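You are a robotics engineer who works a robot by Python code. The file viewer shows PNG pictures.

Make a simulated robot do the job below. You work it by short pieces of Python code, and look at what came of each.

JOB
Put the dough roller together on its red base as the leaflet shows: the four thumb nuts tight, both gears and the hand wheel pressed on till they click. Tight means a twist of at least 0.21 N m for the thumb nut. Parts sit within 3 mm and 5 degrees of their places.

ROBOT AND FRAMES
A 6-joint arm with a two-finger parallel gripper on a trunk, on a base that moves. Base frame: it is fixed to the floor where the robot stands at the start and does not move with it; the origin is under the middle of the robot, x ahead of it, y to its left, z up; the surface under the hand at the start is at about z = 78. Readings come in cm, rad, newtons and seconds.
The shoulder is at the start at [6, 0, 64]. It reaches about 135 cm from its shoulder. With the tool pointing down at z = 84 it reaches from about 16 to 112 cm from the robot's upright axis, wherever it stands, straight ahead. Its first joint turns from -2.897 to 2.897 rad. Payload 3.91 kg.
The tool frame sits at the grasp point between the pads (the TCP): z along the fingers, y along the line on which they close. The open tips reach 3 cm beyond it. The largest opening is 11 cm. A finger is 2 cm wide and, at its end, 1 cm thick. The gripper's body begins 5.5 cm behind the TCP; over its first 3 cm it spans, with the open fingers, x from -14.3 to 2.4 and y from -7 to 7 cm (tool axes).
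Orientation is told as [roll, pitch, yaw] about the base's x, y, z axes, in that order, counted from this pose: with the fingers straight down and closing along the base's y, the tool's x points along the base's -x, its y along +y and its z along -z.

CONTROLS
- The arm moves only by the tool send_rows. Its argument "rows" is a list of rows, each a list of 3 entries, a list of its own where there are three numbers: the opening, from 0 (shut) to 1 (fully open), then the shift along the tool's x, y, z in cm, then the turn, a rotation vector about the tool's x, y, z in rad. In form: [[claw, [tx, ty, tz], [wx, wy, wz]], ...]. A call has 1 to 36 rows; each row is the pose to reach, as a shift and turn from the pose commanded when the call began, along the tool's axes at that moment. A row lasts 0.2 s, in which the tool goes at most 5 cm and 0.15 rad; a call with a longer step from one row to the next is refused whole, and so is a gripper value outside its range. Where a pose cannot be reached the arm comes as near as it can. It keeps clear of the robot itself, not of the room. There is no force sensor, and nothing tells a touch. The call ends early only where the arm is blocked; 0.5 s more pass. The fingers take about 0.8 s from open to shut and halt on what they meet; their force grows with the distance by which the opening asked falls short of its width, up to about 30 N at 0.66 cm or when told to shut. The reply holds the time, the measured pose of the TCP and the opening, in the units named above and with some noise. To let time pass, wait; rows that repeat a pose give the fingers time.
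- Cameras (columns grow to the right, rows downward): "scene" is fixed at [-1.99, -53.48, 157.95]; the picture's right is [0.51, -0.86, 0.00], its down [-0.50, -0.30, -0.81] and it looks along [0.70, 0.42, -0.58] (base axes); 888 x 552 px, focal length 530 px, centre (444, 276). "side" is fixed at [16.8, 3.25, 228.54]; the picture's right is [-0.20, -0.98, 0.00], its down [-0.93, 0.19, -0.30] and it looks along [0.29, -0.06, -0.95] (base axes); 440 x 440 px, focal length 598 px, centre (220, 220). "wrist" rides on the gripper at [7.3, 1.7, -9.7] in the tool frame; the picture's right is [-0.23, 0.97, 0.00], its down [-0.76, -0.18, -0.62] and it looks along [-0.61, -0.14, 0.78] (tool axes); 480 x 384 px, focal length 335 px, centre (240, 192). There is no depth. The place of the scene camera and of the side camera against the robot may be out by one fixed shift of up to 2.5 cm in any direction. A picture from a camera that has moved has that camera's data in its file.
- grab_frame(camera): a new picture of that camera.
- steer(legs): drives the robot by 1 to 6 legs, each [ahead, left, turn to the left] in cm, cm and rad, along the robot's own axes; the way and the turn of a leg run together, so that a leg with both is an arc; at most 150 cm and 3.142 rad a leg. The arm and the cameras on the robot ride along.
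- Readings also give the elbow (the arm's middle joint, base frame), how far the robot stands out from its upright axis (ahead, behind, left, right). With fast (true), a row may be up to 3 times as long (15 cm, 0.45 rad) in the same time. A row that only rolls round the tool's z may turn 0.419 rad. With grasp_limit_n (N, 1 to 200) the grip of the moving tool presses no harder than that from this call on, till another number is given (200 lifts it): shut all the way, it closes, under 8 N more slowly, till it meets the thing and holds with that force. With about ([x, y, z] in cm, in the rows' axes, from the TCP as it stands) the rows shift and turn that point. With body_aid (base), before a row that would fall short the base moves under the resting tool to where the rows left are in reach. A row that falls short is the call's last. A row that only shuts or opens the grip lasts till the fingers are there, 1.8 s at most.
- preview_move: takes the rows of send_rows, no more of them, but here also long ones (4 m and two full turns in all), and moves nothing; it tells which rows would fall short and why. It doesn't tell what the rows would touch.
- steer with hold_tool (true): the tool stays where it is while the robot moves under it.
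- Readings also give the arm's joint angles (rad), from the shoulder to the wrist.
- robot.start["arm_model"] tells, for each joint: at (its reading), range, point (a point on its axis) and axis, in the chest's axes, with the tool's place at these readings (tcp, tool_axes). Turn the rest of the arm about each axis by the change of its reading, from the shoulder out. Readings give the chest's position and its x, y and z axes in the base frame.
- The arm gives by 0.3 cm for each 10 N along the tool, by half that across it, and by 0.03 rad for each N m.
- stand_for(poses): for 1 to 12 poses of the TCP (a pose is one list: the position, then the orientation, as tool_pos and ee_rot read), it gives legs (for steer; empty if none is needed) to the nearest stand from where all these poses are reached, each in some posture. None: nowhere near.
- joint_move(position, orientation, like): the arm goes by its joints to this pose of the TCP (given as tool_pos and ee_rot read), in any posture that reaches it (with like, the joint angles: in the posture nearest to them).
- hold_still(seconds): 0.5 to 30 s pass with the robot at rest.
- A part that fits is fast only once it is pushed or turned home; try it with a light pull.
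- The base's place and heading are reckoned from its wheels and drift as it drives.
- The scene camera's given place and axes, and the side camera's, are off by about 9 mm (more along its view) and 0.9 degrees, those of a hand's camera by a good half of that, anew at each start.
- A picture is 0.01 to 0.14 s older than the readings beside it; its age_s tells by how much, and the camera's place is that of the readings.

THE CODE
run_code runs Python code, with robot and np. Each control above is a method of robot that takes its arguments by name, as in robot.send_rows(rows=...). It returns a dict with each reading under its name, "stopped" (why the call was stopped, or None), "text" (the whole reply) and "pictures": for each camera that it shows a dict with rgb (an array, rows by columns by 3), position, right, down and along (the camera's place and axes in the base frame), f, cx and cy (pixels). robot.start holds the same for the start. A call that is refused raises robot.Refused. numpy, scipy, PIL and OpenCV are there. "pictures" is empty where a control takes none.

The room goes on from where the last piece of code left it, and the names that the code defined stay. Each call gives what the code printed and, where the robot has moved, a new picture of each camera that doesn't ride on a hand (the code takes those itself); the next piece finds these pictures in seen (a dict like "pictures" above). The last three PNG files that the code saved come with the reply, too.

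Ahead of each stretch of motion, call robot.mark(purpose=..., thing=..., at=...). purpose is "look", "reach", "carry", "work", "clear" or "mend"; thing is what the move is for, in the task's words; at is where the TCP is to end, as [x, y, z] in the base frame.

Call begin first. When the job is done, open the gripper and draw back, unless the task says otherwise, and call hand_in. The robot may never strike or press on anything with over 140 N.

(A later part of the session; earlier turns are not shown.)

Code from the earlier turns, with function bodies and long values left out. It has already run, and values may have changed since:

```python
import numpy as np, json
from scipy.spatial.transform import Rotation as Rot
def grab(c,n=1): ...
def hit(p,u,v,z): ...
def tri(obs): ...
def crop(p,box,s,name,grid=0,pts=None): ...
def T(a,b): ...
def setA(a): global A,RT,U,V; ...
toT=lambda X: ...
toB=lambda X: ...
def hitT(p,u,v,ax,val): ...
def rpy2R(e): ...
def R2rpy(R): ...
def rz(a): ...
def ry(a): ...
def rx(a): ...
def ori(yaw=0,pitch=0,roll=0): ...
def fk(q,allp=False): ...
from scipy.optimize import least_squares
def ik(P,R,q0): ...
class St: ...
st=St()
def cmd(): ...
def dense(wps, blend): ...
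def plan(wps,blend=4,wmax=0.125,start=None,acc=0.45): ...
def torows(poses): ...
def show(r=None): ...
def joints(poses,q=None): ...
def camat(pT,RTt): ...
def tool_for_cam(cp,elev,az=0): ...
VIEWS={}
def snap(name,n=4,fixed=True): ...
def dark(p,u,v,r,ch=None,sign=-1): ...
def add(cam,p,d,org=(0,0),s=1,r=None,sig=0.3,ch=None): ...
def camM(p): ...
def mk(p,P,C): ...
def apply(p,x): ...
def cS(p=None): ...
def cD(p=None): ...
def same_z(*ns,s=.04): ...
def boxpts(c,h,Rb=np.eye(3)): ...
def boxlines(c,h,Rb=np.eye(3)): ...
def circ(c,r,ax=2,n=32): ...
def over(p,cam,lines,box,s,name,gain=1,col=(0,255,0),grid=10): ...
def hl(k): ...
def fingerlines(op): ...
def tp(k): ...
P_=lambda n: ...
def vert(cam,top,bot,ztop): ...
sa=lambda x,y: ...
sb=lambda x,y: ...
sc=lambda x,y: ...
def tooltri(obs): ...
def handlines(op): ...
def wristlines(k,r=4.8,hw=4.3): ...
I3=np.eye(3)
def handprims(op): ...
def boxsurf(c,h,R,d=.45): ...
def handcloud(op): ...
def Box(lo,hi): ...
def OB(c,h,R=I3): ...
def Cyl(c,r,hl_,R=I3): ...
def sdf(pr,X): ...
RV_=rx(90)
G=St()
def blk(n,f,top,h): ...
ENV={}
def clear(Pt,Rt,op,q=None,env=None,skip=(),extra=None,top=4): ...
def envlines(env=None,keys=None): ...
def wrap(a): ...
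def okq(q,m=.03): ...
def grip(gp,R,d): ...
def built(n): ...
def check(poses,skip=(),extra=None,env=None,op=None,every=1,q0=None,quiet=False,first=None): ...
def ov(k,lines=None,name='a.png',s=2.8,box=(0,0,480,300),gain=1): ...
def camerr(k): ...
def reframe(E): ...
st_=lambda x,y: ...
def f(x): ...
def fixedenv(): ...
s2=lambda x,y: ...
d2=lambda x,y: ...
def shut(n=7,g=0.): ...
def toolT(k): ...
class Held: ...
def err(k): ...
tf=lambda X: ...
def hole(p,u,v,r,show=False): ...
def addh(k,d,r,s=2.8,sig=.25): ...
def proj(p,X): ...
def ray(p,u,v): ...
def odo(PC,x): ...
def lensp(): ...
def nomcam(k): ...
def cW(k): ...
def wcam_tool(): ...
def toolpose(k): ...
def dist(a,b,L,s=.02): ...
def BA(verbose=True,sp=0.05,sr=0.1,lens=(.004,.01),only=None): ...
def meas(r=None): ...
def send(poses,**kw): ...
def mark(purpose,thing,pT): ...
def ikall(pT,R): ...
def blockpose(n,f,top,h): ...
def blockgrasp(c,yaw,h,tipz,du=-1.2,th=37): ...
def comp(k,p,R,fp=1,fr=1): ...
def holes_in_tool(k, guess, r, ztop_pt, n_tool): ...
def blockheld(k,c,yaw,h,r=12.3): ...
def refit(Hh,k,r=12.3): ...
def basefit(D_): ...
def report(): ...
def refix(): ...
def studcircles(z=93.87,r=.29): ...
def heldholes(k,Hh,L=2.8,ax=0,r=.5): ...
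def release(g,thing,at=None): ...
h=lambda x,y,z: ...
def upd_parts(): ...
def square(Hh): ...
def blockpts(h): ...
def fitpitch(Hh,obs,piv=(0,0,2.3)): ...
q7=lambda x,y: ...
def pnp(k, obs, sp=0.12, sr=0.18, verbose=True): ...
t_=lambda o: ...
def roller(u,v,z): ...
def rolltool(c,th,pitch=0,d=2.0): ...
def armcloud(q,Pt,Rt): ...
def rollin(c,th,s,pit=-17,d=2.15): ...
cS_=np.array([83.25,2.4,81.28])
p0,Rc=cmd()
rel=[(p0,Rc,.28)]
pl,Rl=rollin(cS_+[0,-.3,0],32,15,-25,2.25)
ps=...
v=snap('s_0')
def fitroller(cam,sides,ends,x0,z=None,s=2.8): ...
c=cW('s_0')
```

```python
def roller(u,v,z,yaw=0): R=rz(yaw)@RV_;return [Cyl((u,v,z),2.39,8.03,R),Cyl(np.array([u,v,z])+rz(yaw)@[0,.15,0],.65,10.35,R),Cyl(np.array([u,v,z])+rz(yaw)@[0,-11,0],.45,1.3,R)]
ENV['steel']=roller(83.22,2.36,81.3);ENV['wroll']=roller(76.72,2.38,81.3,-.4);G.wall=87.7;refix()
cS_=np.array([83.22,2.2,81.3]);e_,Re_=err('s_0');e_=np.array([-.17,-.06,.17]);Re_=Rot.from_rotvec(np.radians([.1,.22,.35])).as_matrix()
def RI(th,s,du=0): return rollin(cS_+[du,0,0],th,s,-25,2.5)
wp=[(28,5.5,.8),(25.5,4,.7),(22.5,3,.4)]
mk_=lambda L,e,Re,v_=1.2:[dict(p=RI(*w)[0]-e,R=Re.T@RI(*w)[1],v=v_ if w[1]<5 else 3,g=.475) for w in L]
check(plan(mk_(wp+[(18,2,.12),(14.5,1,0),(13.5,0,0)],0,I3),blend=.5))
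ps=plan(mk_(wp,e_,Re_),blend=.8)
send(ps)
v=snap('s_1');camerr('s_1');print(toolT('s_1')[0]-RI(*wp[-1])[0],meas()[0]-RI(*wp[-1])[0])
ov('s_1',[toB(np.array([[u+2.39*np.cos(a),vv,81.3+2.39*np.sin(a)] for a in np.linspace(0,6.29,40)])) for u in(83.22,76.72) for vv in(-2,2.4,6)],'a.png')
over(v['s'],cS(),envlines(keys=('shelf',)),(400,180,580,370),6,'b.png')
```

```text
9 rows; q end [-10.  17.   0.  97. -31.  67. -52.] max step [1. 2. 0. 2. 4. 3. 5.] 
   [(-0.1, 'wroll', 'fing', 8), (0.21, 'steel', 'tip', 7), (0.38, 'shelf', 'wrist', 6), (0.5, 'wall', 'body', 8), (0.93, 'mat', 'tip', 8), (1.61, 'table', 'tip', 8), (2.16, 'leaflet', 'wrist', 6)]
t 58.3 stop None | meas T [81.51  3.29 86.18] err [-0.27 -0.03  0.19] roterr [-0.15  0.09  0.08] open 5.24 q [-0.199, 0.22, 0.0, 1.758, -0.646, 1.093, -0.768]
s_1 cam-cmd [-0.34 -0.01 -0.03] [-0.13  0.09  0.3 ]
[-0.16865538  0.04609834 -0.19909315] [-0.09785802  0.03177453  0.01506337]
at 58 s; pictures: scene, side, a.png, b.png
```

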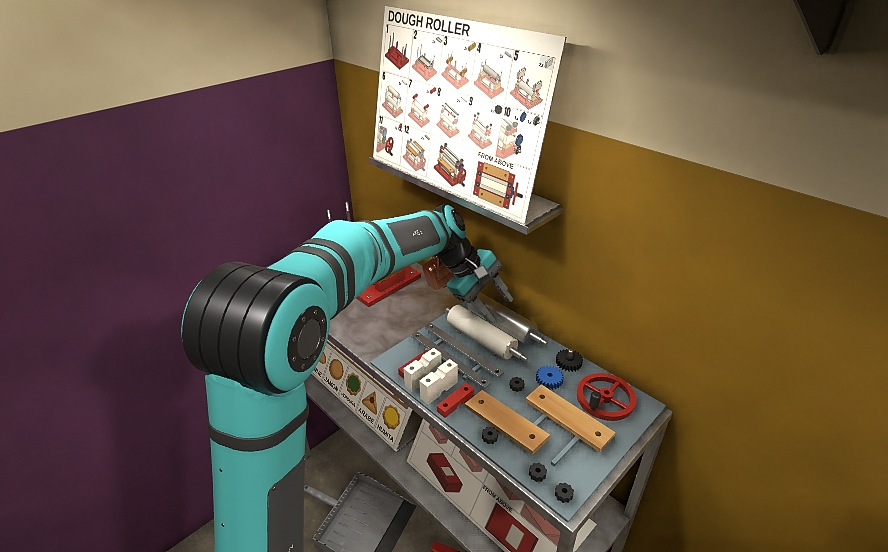

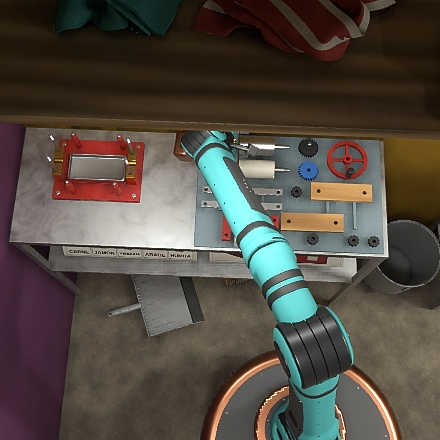

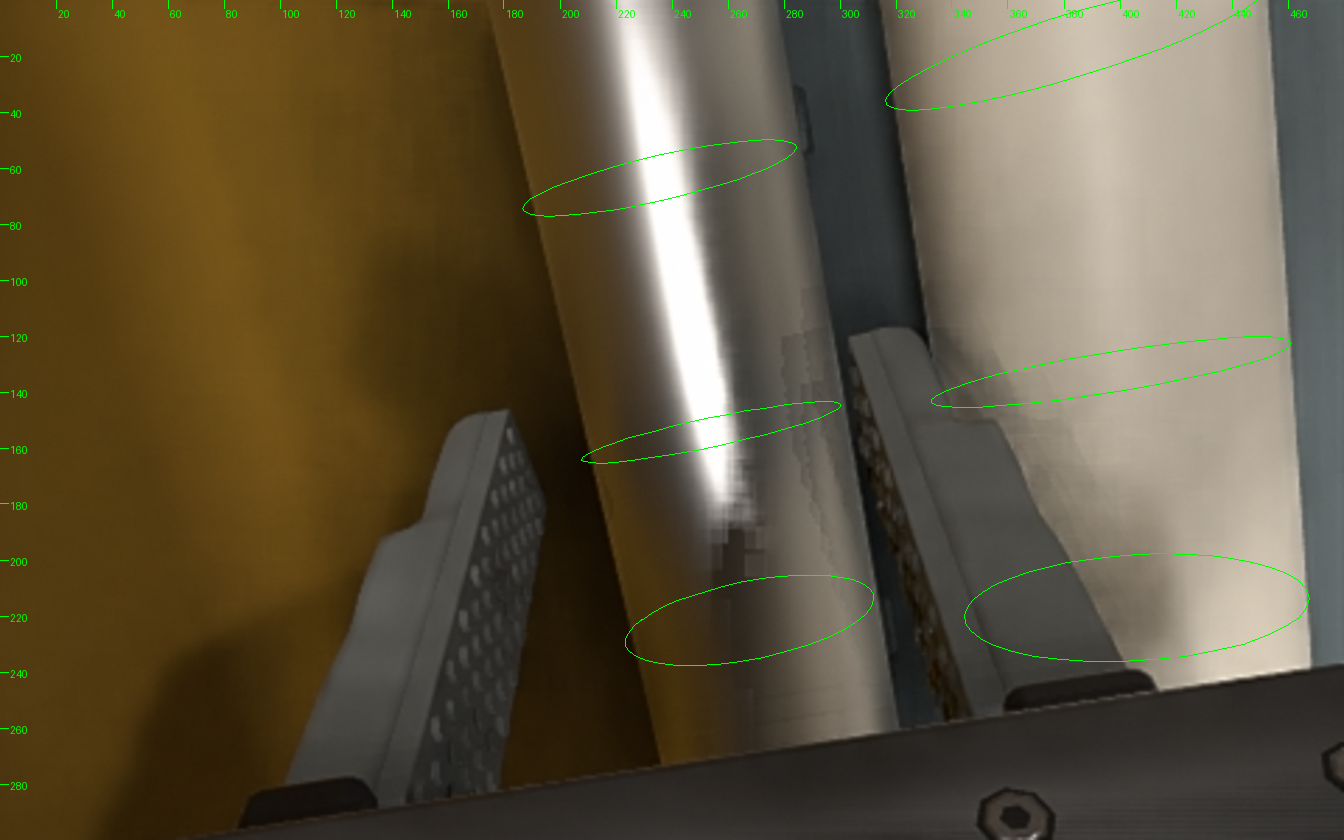

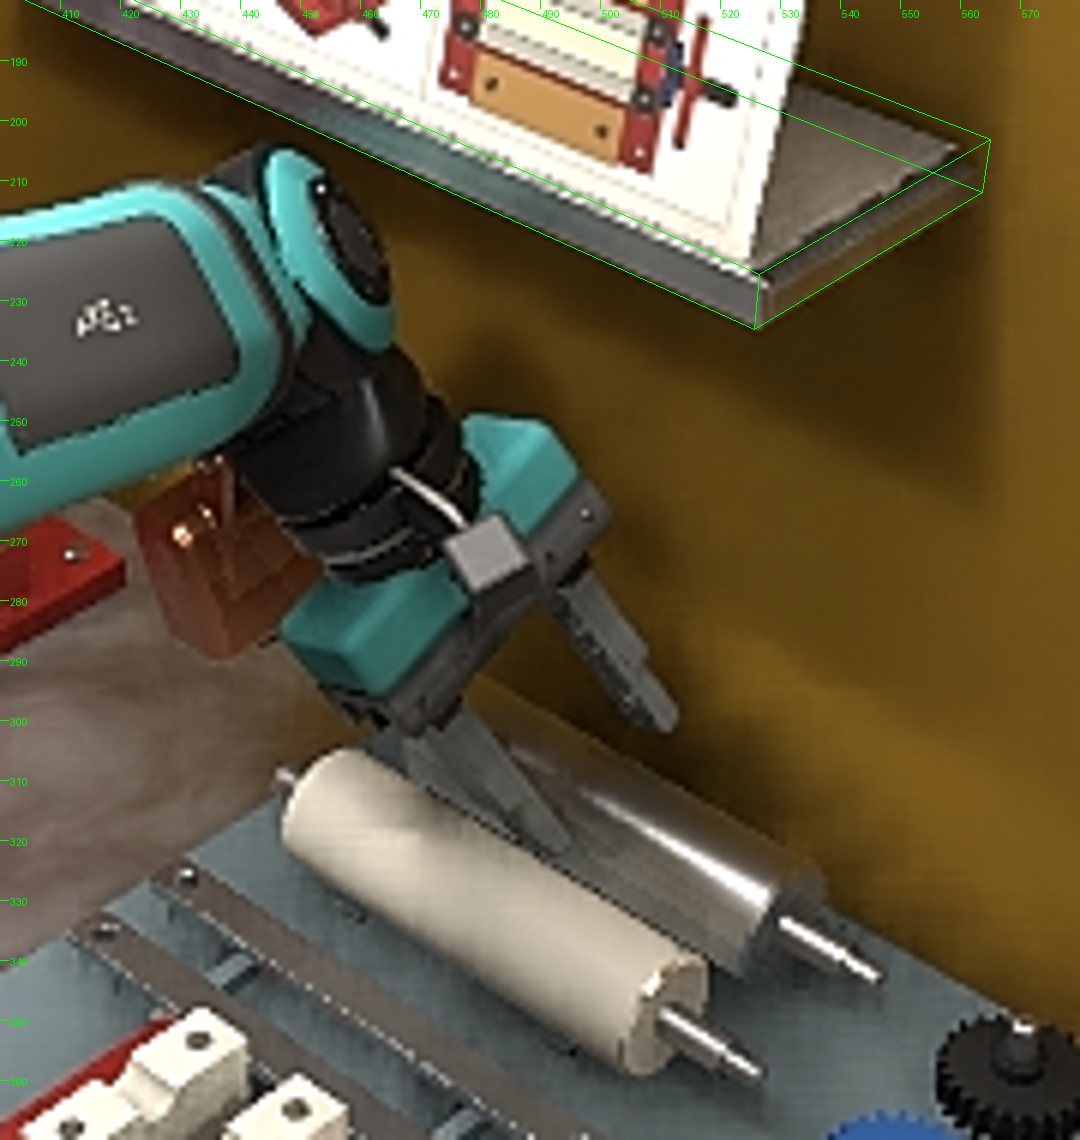

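```python
e_=np.array([-.24,-.03,.14]);Re_=Rot.from_rotvec(np.radians([0,.12,.3])).as_matrix()
ps=plan(mk_([(18.5,2,.12),(15,1,.02),(13.5,0,0.03)],e_,Re_,.9),blend=.5)
send(ps)
v=snap('s_2',fixed=False);camerr('s_2');print(toolT('s_2')[0]-RI(13.5,0)[0],meas()[0]-RI(13.5,0)[0])
rings=lambda:[toB(np.array([[u+2.39*np.cos(a),vv,81.3+2.39*np.sin(a)] for a in np.linspace(0,6.29,40)])) for u in(83.22,76.72) for vv in(-1,2.4,6)]
ov('s_2',rings(),'a.png')
if not st.r['stopped']:
    shut(7.5);v=snap('s_3');camerr('s_3');ov('s_3',rings(),'b.png')
    over(v['s'],cS(),envlines(keys=('shelf','steel','wroll')),(400,180,580,370),6,'c.png')
```

```text
t 59.9 stop None | meas T [82.78  3.2  83.52] err [-0.18 -0.09  0.16] roterr [-0.22  0.46  0.03] open 5.16 q [-0.176, 0.288, 0.0, 1.693, -0.534, 1.187, -0.902]
s_2 cam-cmd [-0.19  0.17  0.13] [-0.17  0.33  0.24]
[ 0.08340488  0.20005048 -0.00571232] [ 0.09056078 -0.05863588  0.01683392]
t 60.6 stop None | meas T [82.75  3.14 83.47] err [-0.21 -0.15  0.11] roterr [ 0.1   0.26 -0.07] open 4.77 q [-0.175, 0.286, 0.0, 1.696, -0.532, 1.182, -0.901]
s_3 cam-cmd [-0.28 -0.01  0.04] [0.09 0.36 0.24]
at 61 s; pictures: scene, side, a.png, b.png, c.png
```

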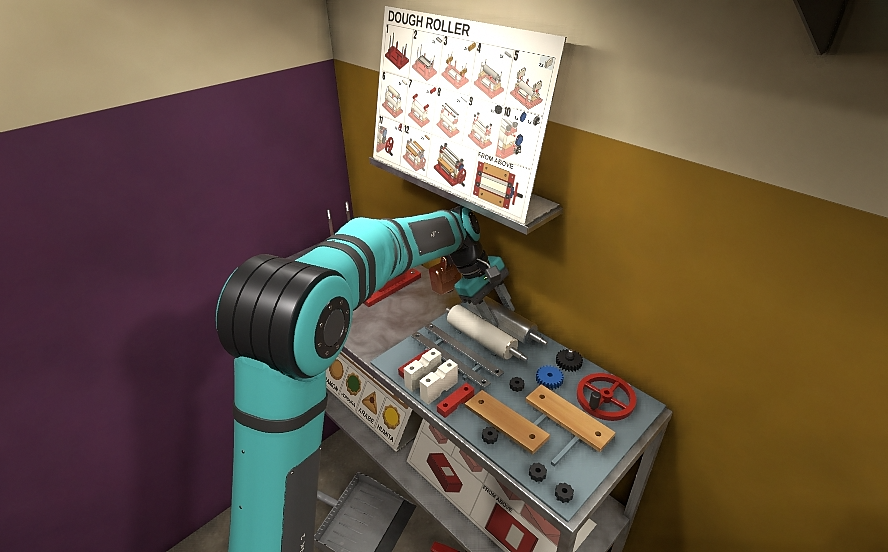

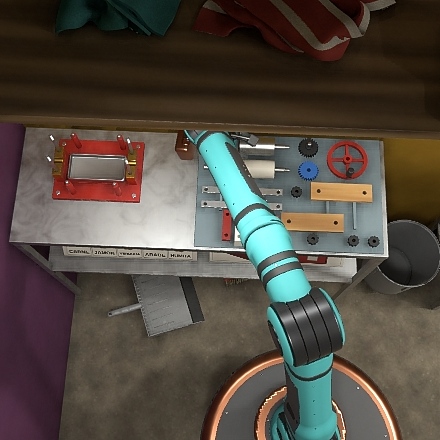

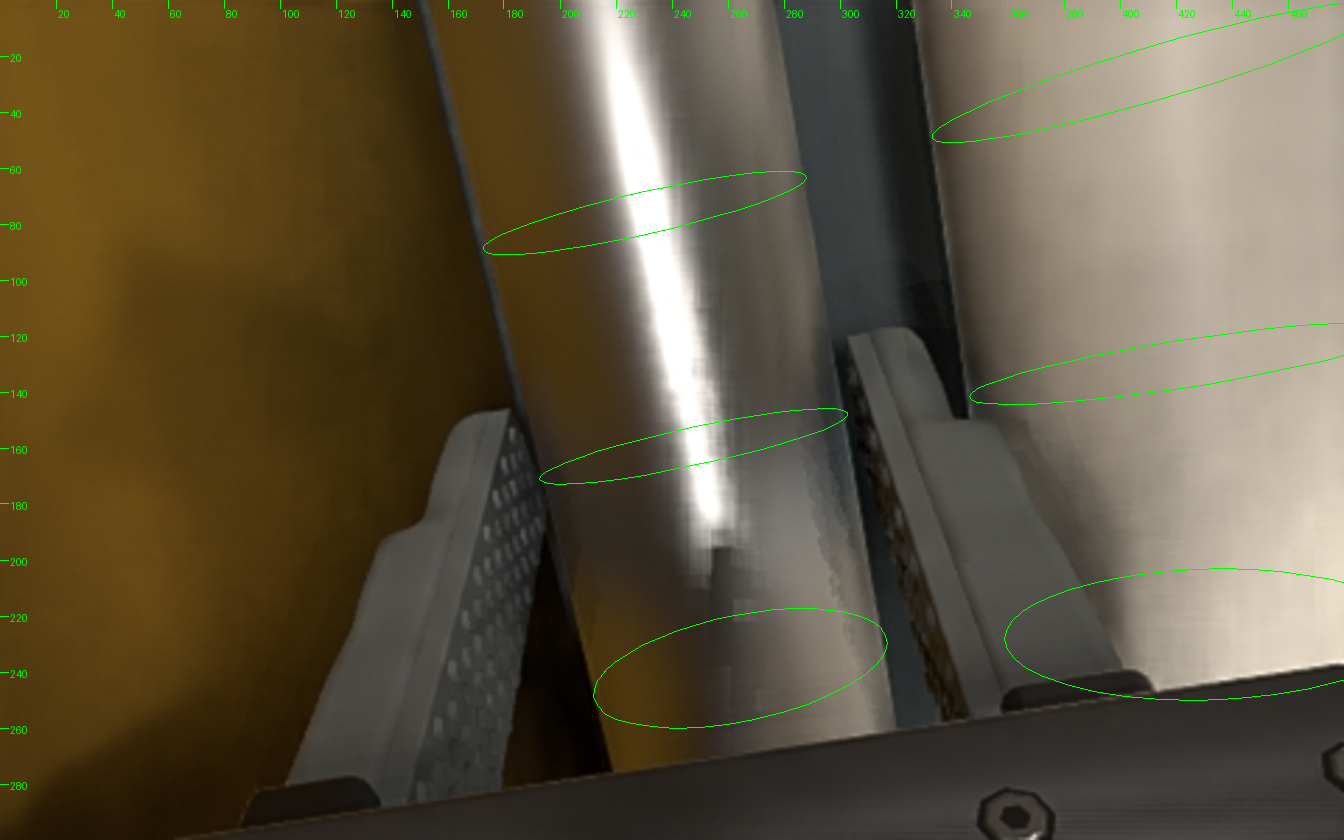

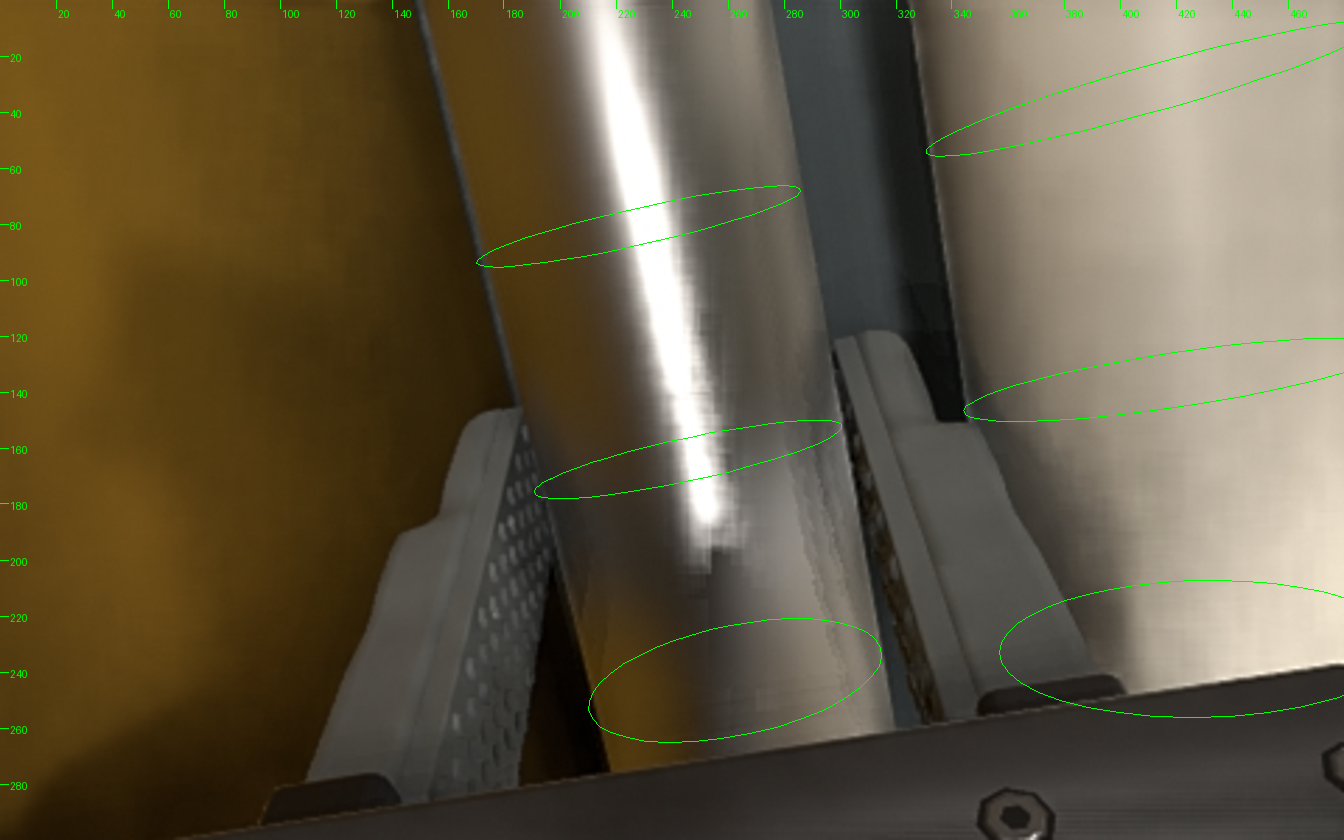

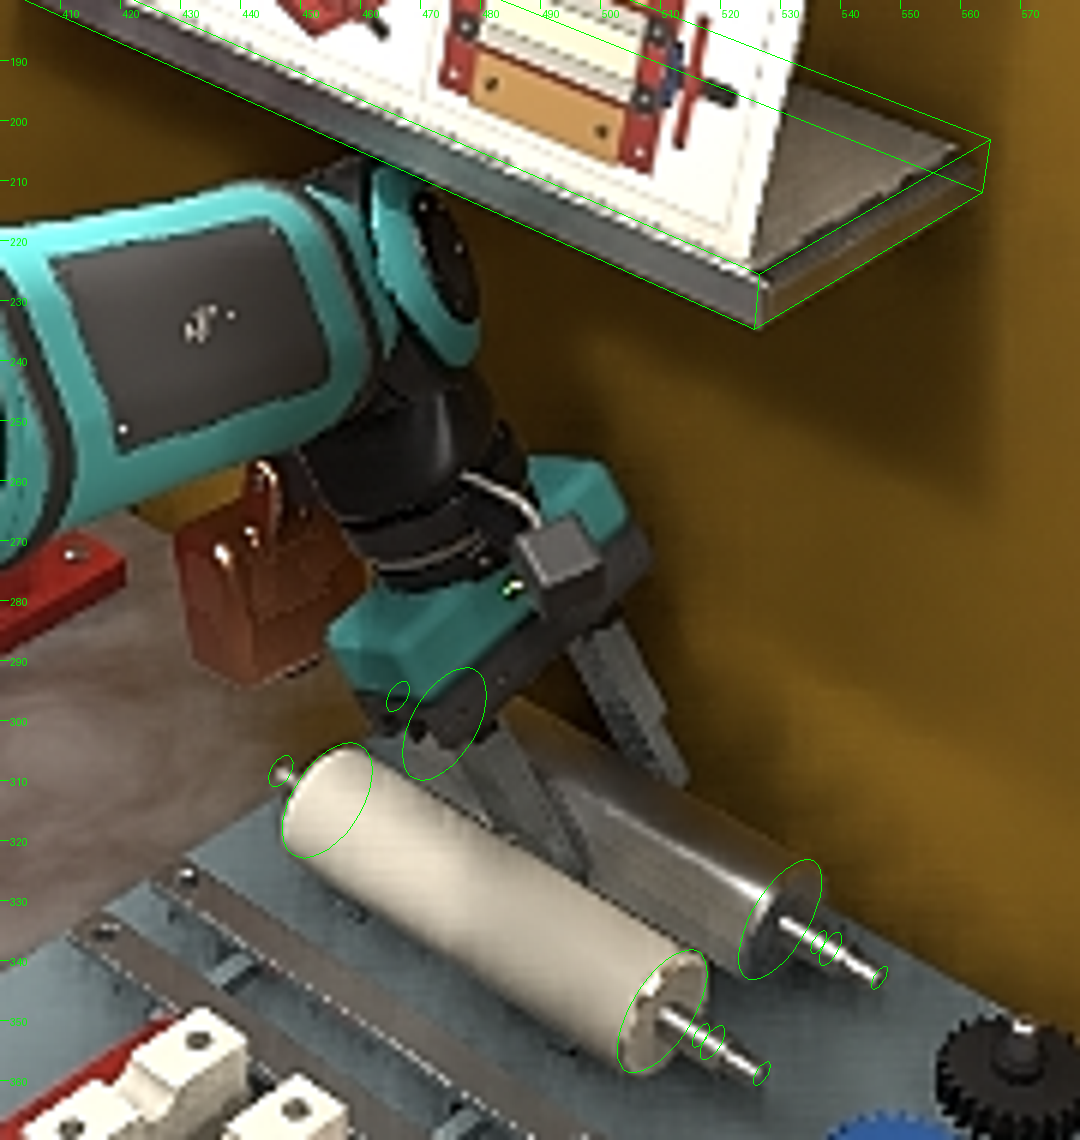

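```python
def rollercloud():
    L=[circ((0,y,0),2.39,1,36) for y in np.linspace(-8.03,8.03,25)]+[circ((0,y,0),.65,1,12) for y in np.r_[np.linspace(8.2,10.5,7),np.linspace(-10.2,-8.2,6)]]+[circ((0,y,0),.45,1,10) for y in np.linspace(-12.3,-10.3,6)]
    return np.concatenate(L)
Pa=(toolT('s_2')[0]+toolT('s_3')[0]+meas()[0]+[-.05,.1,0])/3
H=Held((Pa,toolT('s_3')[1]),(83.22,2.36,81.3),I3,rollercloud());H.c[1]=0
ax=H.R[:,1].copy();ax[1]=0;ax/=np.linalg.norm(ax);ex=np.array([0,-1.,0]);H.R=np.stack([ex,ax,np.cross(ex,ax)],1)   # roller frame with zero lean
print(H.c,H.R.round(3))
del ENV['steel']
G.sh=84.68
pf,Rf=H.tool((G.cu,G.cv,G.sh));E1=np.array([-.45,.03,.1]);RE1=Rot.from_rotvec(np.radians([-.1,.2,.28])).as_matrix()
out=mk_([(15,1,.05),(18.5,2,.15),(22.5,3,.4),(26,4.2,.7),(29,6.5,.7)],e_,Re_,1.2)
for w in out: w['g']=0.
ps=plan(out+[dict(p=(72,6,94),R=ry(-28)@Rf),dict(p=(66,30,98),R=ry(-14)@Rf),dict(p=(69,pf[1],98.6),R=ry(-4)@Rf),dict(p=pf-E1+[0,0,11.3],R=RE1.T@Rf,v=3),dict(p=pf-E1+[0,0,3.6],v=2.2)],blend=[.5,.5,.5,.8,2,6,5,2.5,1.2])
check(ps,extra=H.cloud,op=4.8)
```

```text
[-0.05760062  0.          2.4161329 ] [[ 0.    -0.907  0.421]
 [-1.     0.     0.   ]
 [ 0.    -0.421 -0.907]]
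22 rows; q end [-33.  36.   0.  59. -18. 103. -45.] max step [3. 5. 0. 8. 3. 5. 4.] 
   [(0.38, 'wroll', 'fing', 0), (0.53, 'shelf', 'wrist', 2), (0.56, 'wall', 'body', 0), (0.9, 'mat', 'held', 0), (0.97, 'studs', 'held', 16), (1.12, 'brassR', 'held', 21), (1.16, 'brassL', 'held', 21), (1.58, 'table', 'held', 0), (2.3, 'leaflet', 'wrist', 2)]
at 61 s; pictures: none, as the robot has not moved
```

```python
mark('carry','steel roller',pf)
p0,Rc=cmd()
send([(p0,Rc,0.)]+ps,grasp_limit_n=200)
v=snap('s_4');camerr('s_4');c_,R_=H.world('s_4');print(c_,np.degrees(Rot.from_matrix(R_).as_rotvec()).round(2))
def rollerlines(c,R): return [toB(circ(c+R[:,1]*y,r,R[:,1])) for y,r in((-8.03,2.39),(8.03,2.39),(-12.3,.4),(10.5,.65),(-8.03,.65),(-10.2,.65))]
ov('s_4',[toB(circ(c_+R_[:,1]*y,2.39,R_[:,1])) for y in(-3,0,3)]+envlines(keys=('pegs','plate','trayB')),'a.png')
over(v['s'],cS(),rollerlines(c_,R_),(310,190,440,320),9,'b.png')
over(v['d'],cD(),rollerlines(c_,R_),(40,125,150,215),11,'c.png')
```

```text
t 66.5 stop None | meas T [75.78 41.54 90.51] err [-0.25 -0.19  0.11] roterr [-0.04  0.41  0.15] open 4.72 q [-0.576, 0.611, 0.0, 1.047, -0.304, 1.791, -0.789]
s_4 cam-cmd [-0.43  0.11  0.07] [-0.07  0.34  0.51]
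[75.59596117 40.88581491 88.24844604] [0.03 0.14 0.23]
at 66 s; pictures: scene, side, a.png, b.png, c.png
```

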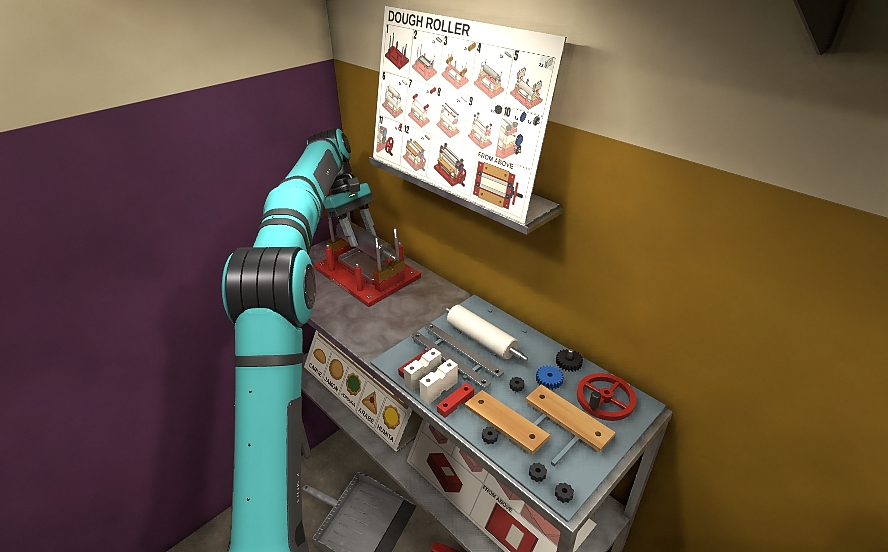

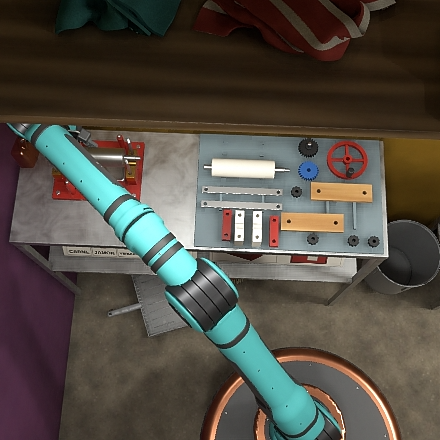

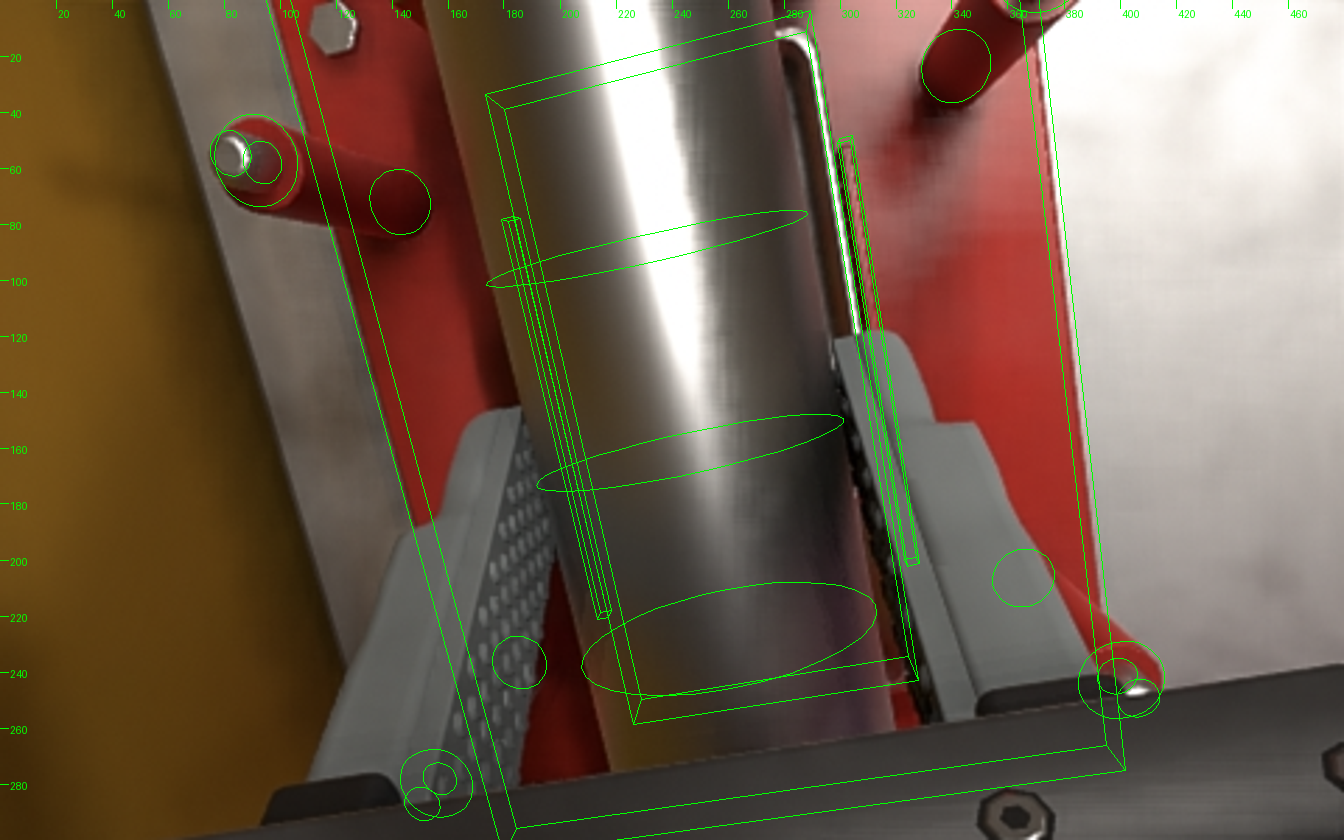

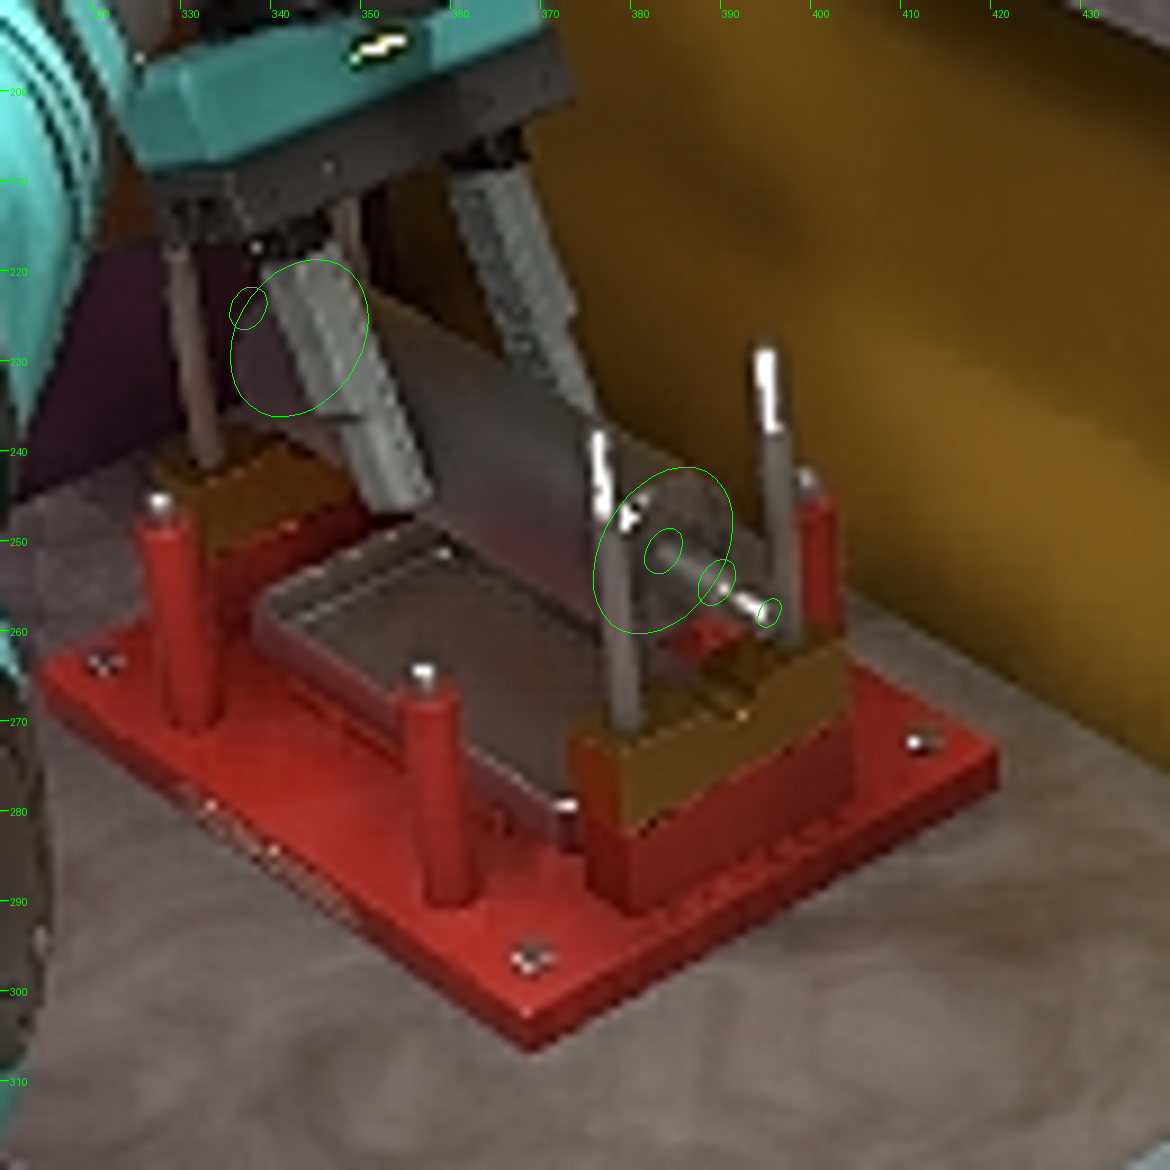

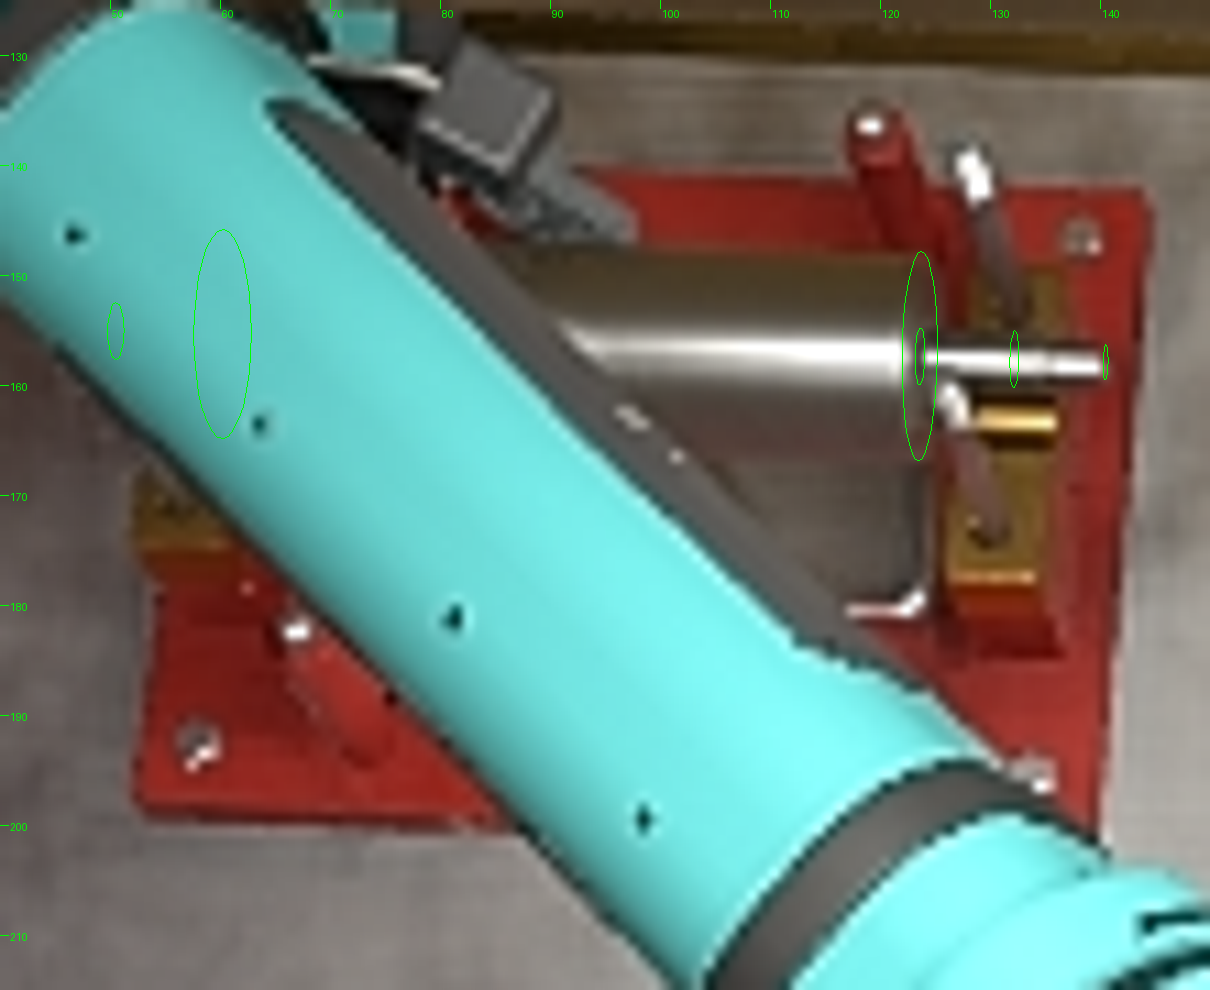

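```python
p0,Rc=cmd();d=np.array([G.cu-c_[0],G.cv-c_[1],84.55-c_[2]])
ps=plan([dict(p=p0+d,v=1.1)]);check(ps,op=4.8)
send(ps)
v=snap('s_5');camerr('s_5');c_,R_=H.world('s_5');print(c_,np.degrees(Rot.from_matrix(R_).as_rotvec()).round(2))
over(v['s'],cS(),rollerlines(np.array([G.cu,G.cv,84.6]),I3),(310,190,440,320),9,'b.png',1.3)
over(v['d'],cD(),rollerlines(np.array([G.cu,G.cv,84.6]),I3),(40,125,150,215),11,'c.png')
```

```text
4 rows; q end [-33.  36.   0.  63. -17.  99. -44.] max step [0. 1. 0. 1. 0. 1. 0.] 
   [(0.41, 'studs', 'aux', 3), (2.46, 'brassL', 'copper', 3), (2.56, 'trayB', 'tip', 3), (3.55, 'lwall', 'copper', 0), (3.57, 'plate', 'tip', 3), (3.83, 'pegs', 'fing', 3)]
t 67.6 stop None | meas T [75.64 41.6  87.2 ] err [-0.37 -0.05  0.5 ] roterr [-0.16  0.25  0.16] open 4.72 q [-0.576, 0.613, 0.0, 1.105, -0.302, 1.735, -0.77]
s_5 cam-cmd [-0.55  0.04  0.56] [-0.12  0.3   0.48]
[75.46557308 40.72606957 85.03808195] [-0.02  0.1   0.2 ]
at 68 s; pictures: scene, side, b.png, c.png
```

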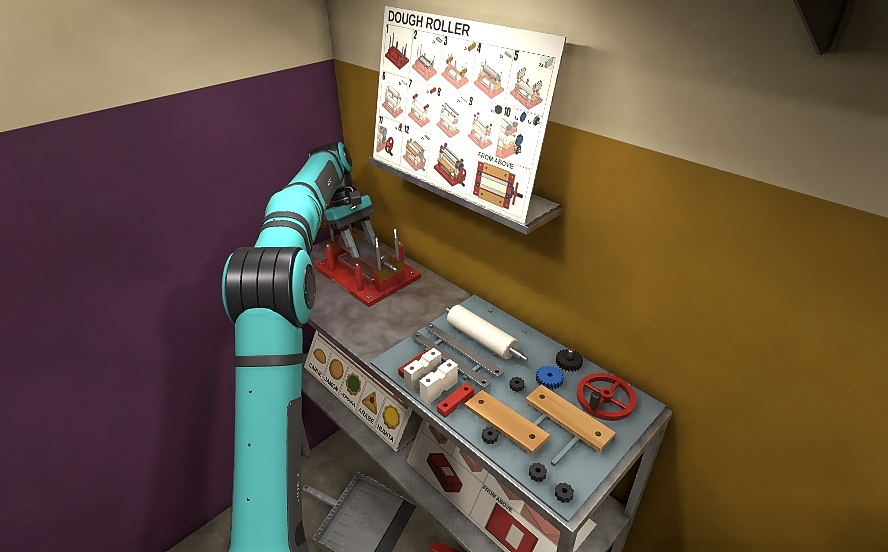

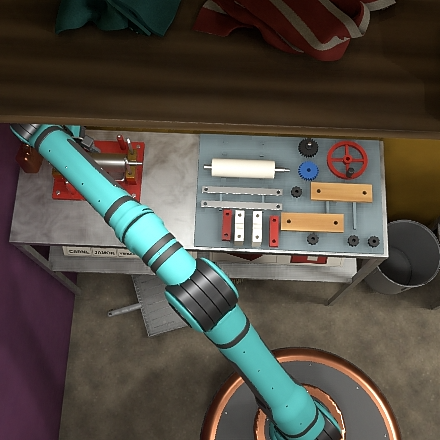

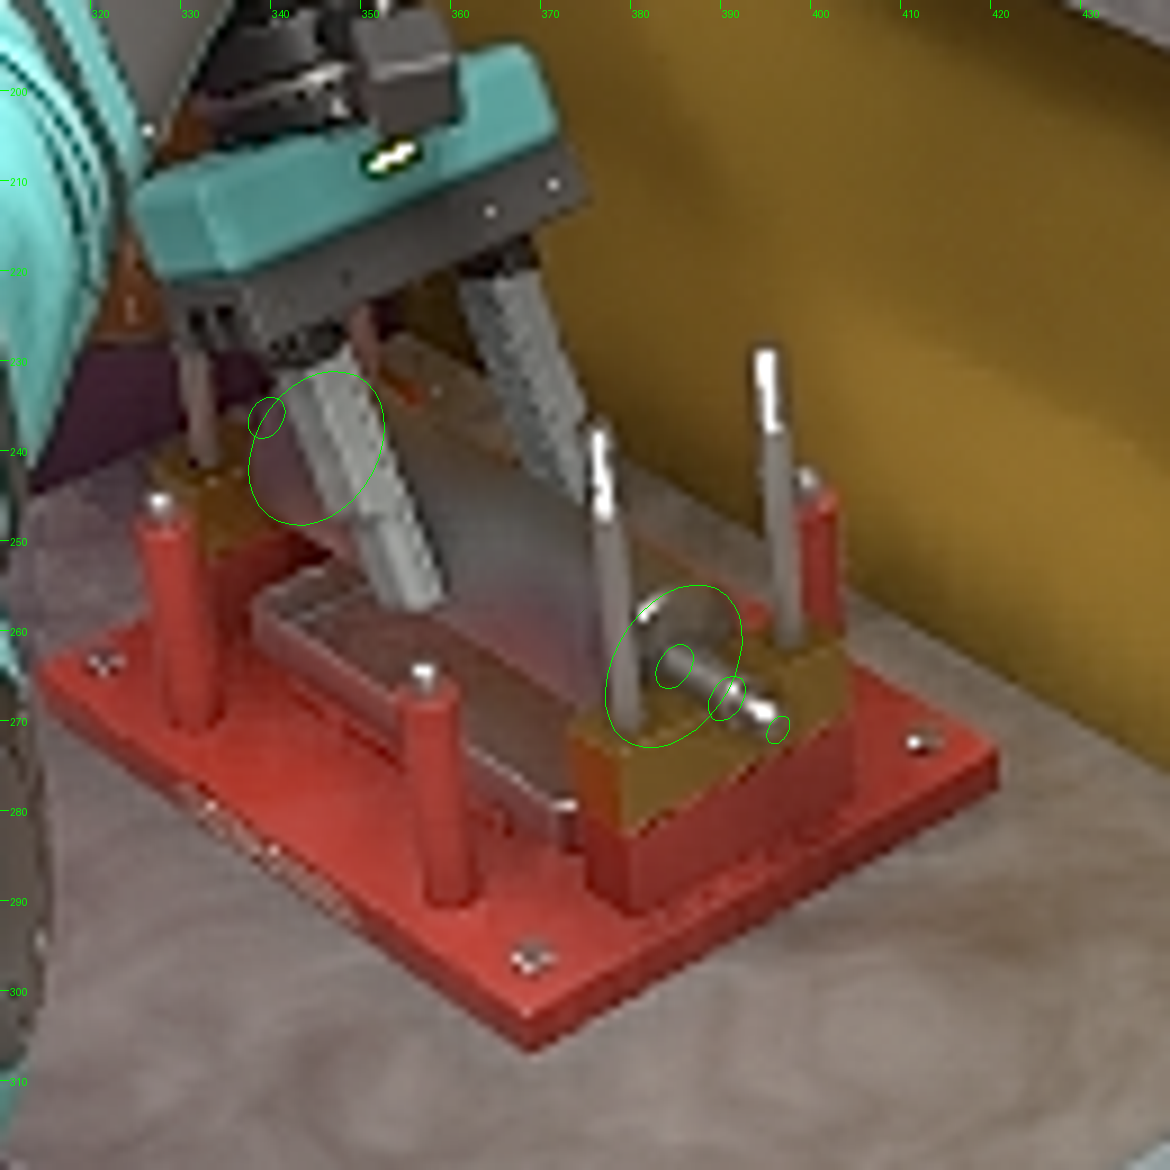

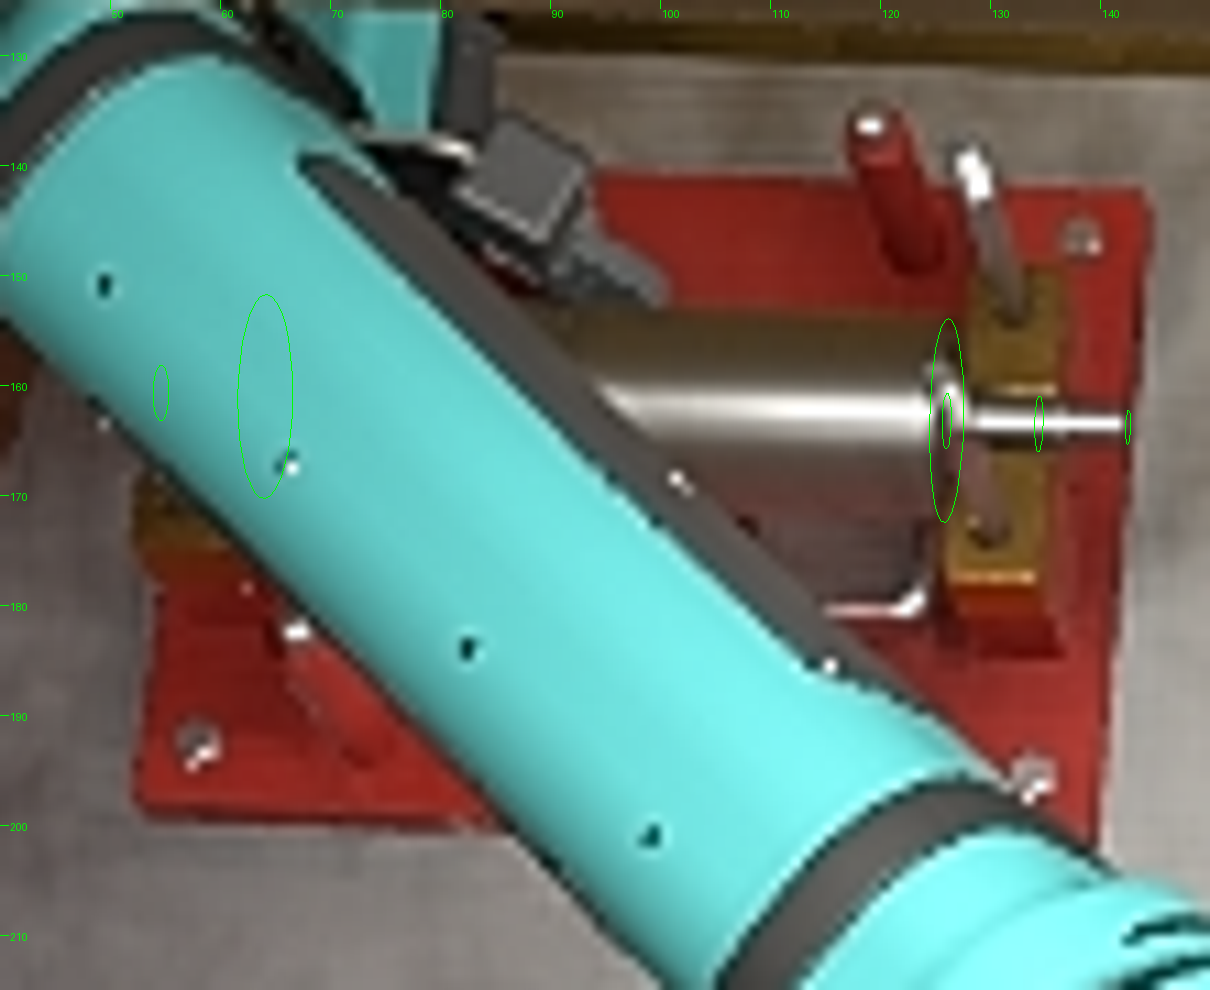

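```python
ENV['steelB']=roller(G.cu,G.cv,84.8)
p0,Rc=cmd()
bc,by=blockpose('w1n','w1f',83.54,4.85);pg,Rg=blockgrasp(bc,by,4.85,3.0,-1.0,37)
pf,Rf=blockgrasp(np.array([G.cu,G.cv-9.5,84.72+2.425]),0,4.85,3.0,-1.,37);print(clear(pg,Rg,3.1,skip=('white1',)),clear(pf,Rf,3.0,skip=('brassR',)))
ps=plan([dict(p=p0+[0,0,11],v=3),dict(p=(62,33,98),R=ori(125,-30),g=.4),dict(p=pg+[0,0,6.5],R=Rg,g=.29)],blend=[3,12],start=(p0,Rc,.52));check(ps,first=(p0,Rc,.52))
release(.52,'steel roller',p0+[0,0,11])
v=snap('s_6');camerr('s_6')
mark('reach','white bearing block',pg)
send(ps)
v=snap('w1_0');camerr('w1_0')
ov('w1_0',envlines(keys=('white1','white2','red1','red2')),'a.png')
over(VIEWS['s_6']['s'],cS(),rollerlines(np.array([G.cu,G.cv,84.7]),I3),(310,190,440,320),9,'b.png',1.3)
over(v['d'],cD(),rollerlines(np.array([G.cu,G.cv,84.7]),I3),(40,125,150,215),11,'c.png')
```

```text
[(0.45, 'white2', 'fing'), (0.76, 'red1', 'tip'), (2.41, 'mat', 'tip'), (3.09, 'table', 'tip')] [(0.54, 'steelB', 'tip'), (1.1, 'studs', 'fing'), (3.73, 'pegs', 'fing'), (4.61, 'shelf', 'cam')]
18 rows; q end [ -17.  -17.    0.  128.  -28.   40. -133.] max step [ 4.  5.  0.  8.  3.  7. 11.] 
   [(0.02, 'steelB', 'tip', 0), (0.59, 'studs', 'aux', 0), (1.98, 'shelf', 'cam', 3), (2.84, 'leaflet', 'cam', 3), (3.17, 'brassL', 'copper', 0), (3.49, 'trayB', 'tip', 0), (3.62, 'lwall', 'copper', 0), (3.98, 'pegs', 'fing', 0)]
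t 68.1 stop None | meas T [75.64 41.52 86.86] err [-0.37 -0.13  0.16] roterr [-0.16  0.25  0.16] open 5.73 q [-0.576, 0.614, 0.0, 1.107, -0.302, 1.731, -0.768]
s_6 cam-cmd [-0.46  0.03  0.28] [-0.18  0.47  0.39]
t 73.1 stop None | meas T [57.2   2.62 90.79] err [-0.12 -0.35  0.2 ] roterr [-0.18  0.04  0.13] open 3.24 q [-0.295, -0.311, 0.0, 2.234, -0.487, 0.702, -2.327]
w1_0 cam-cmd [-0.31 -0.29  0.09] [-0.19  0.04  0.26]
at 73 s; pictures: scene, side, a.png, b.png, c.png
```

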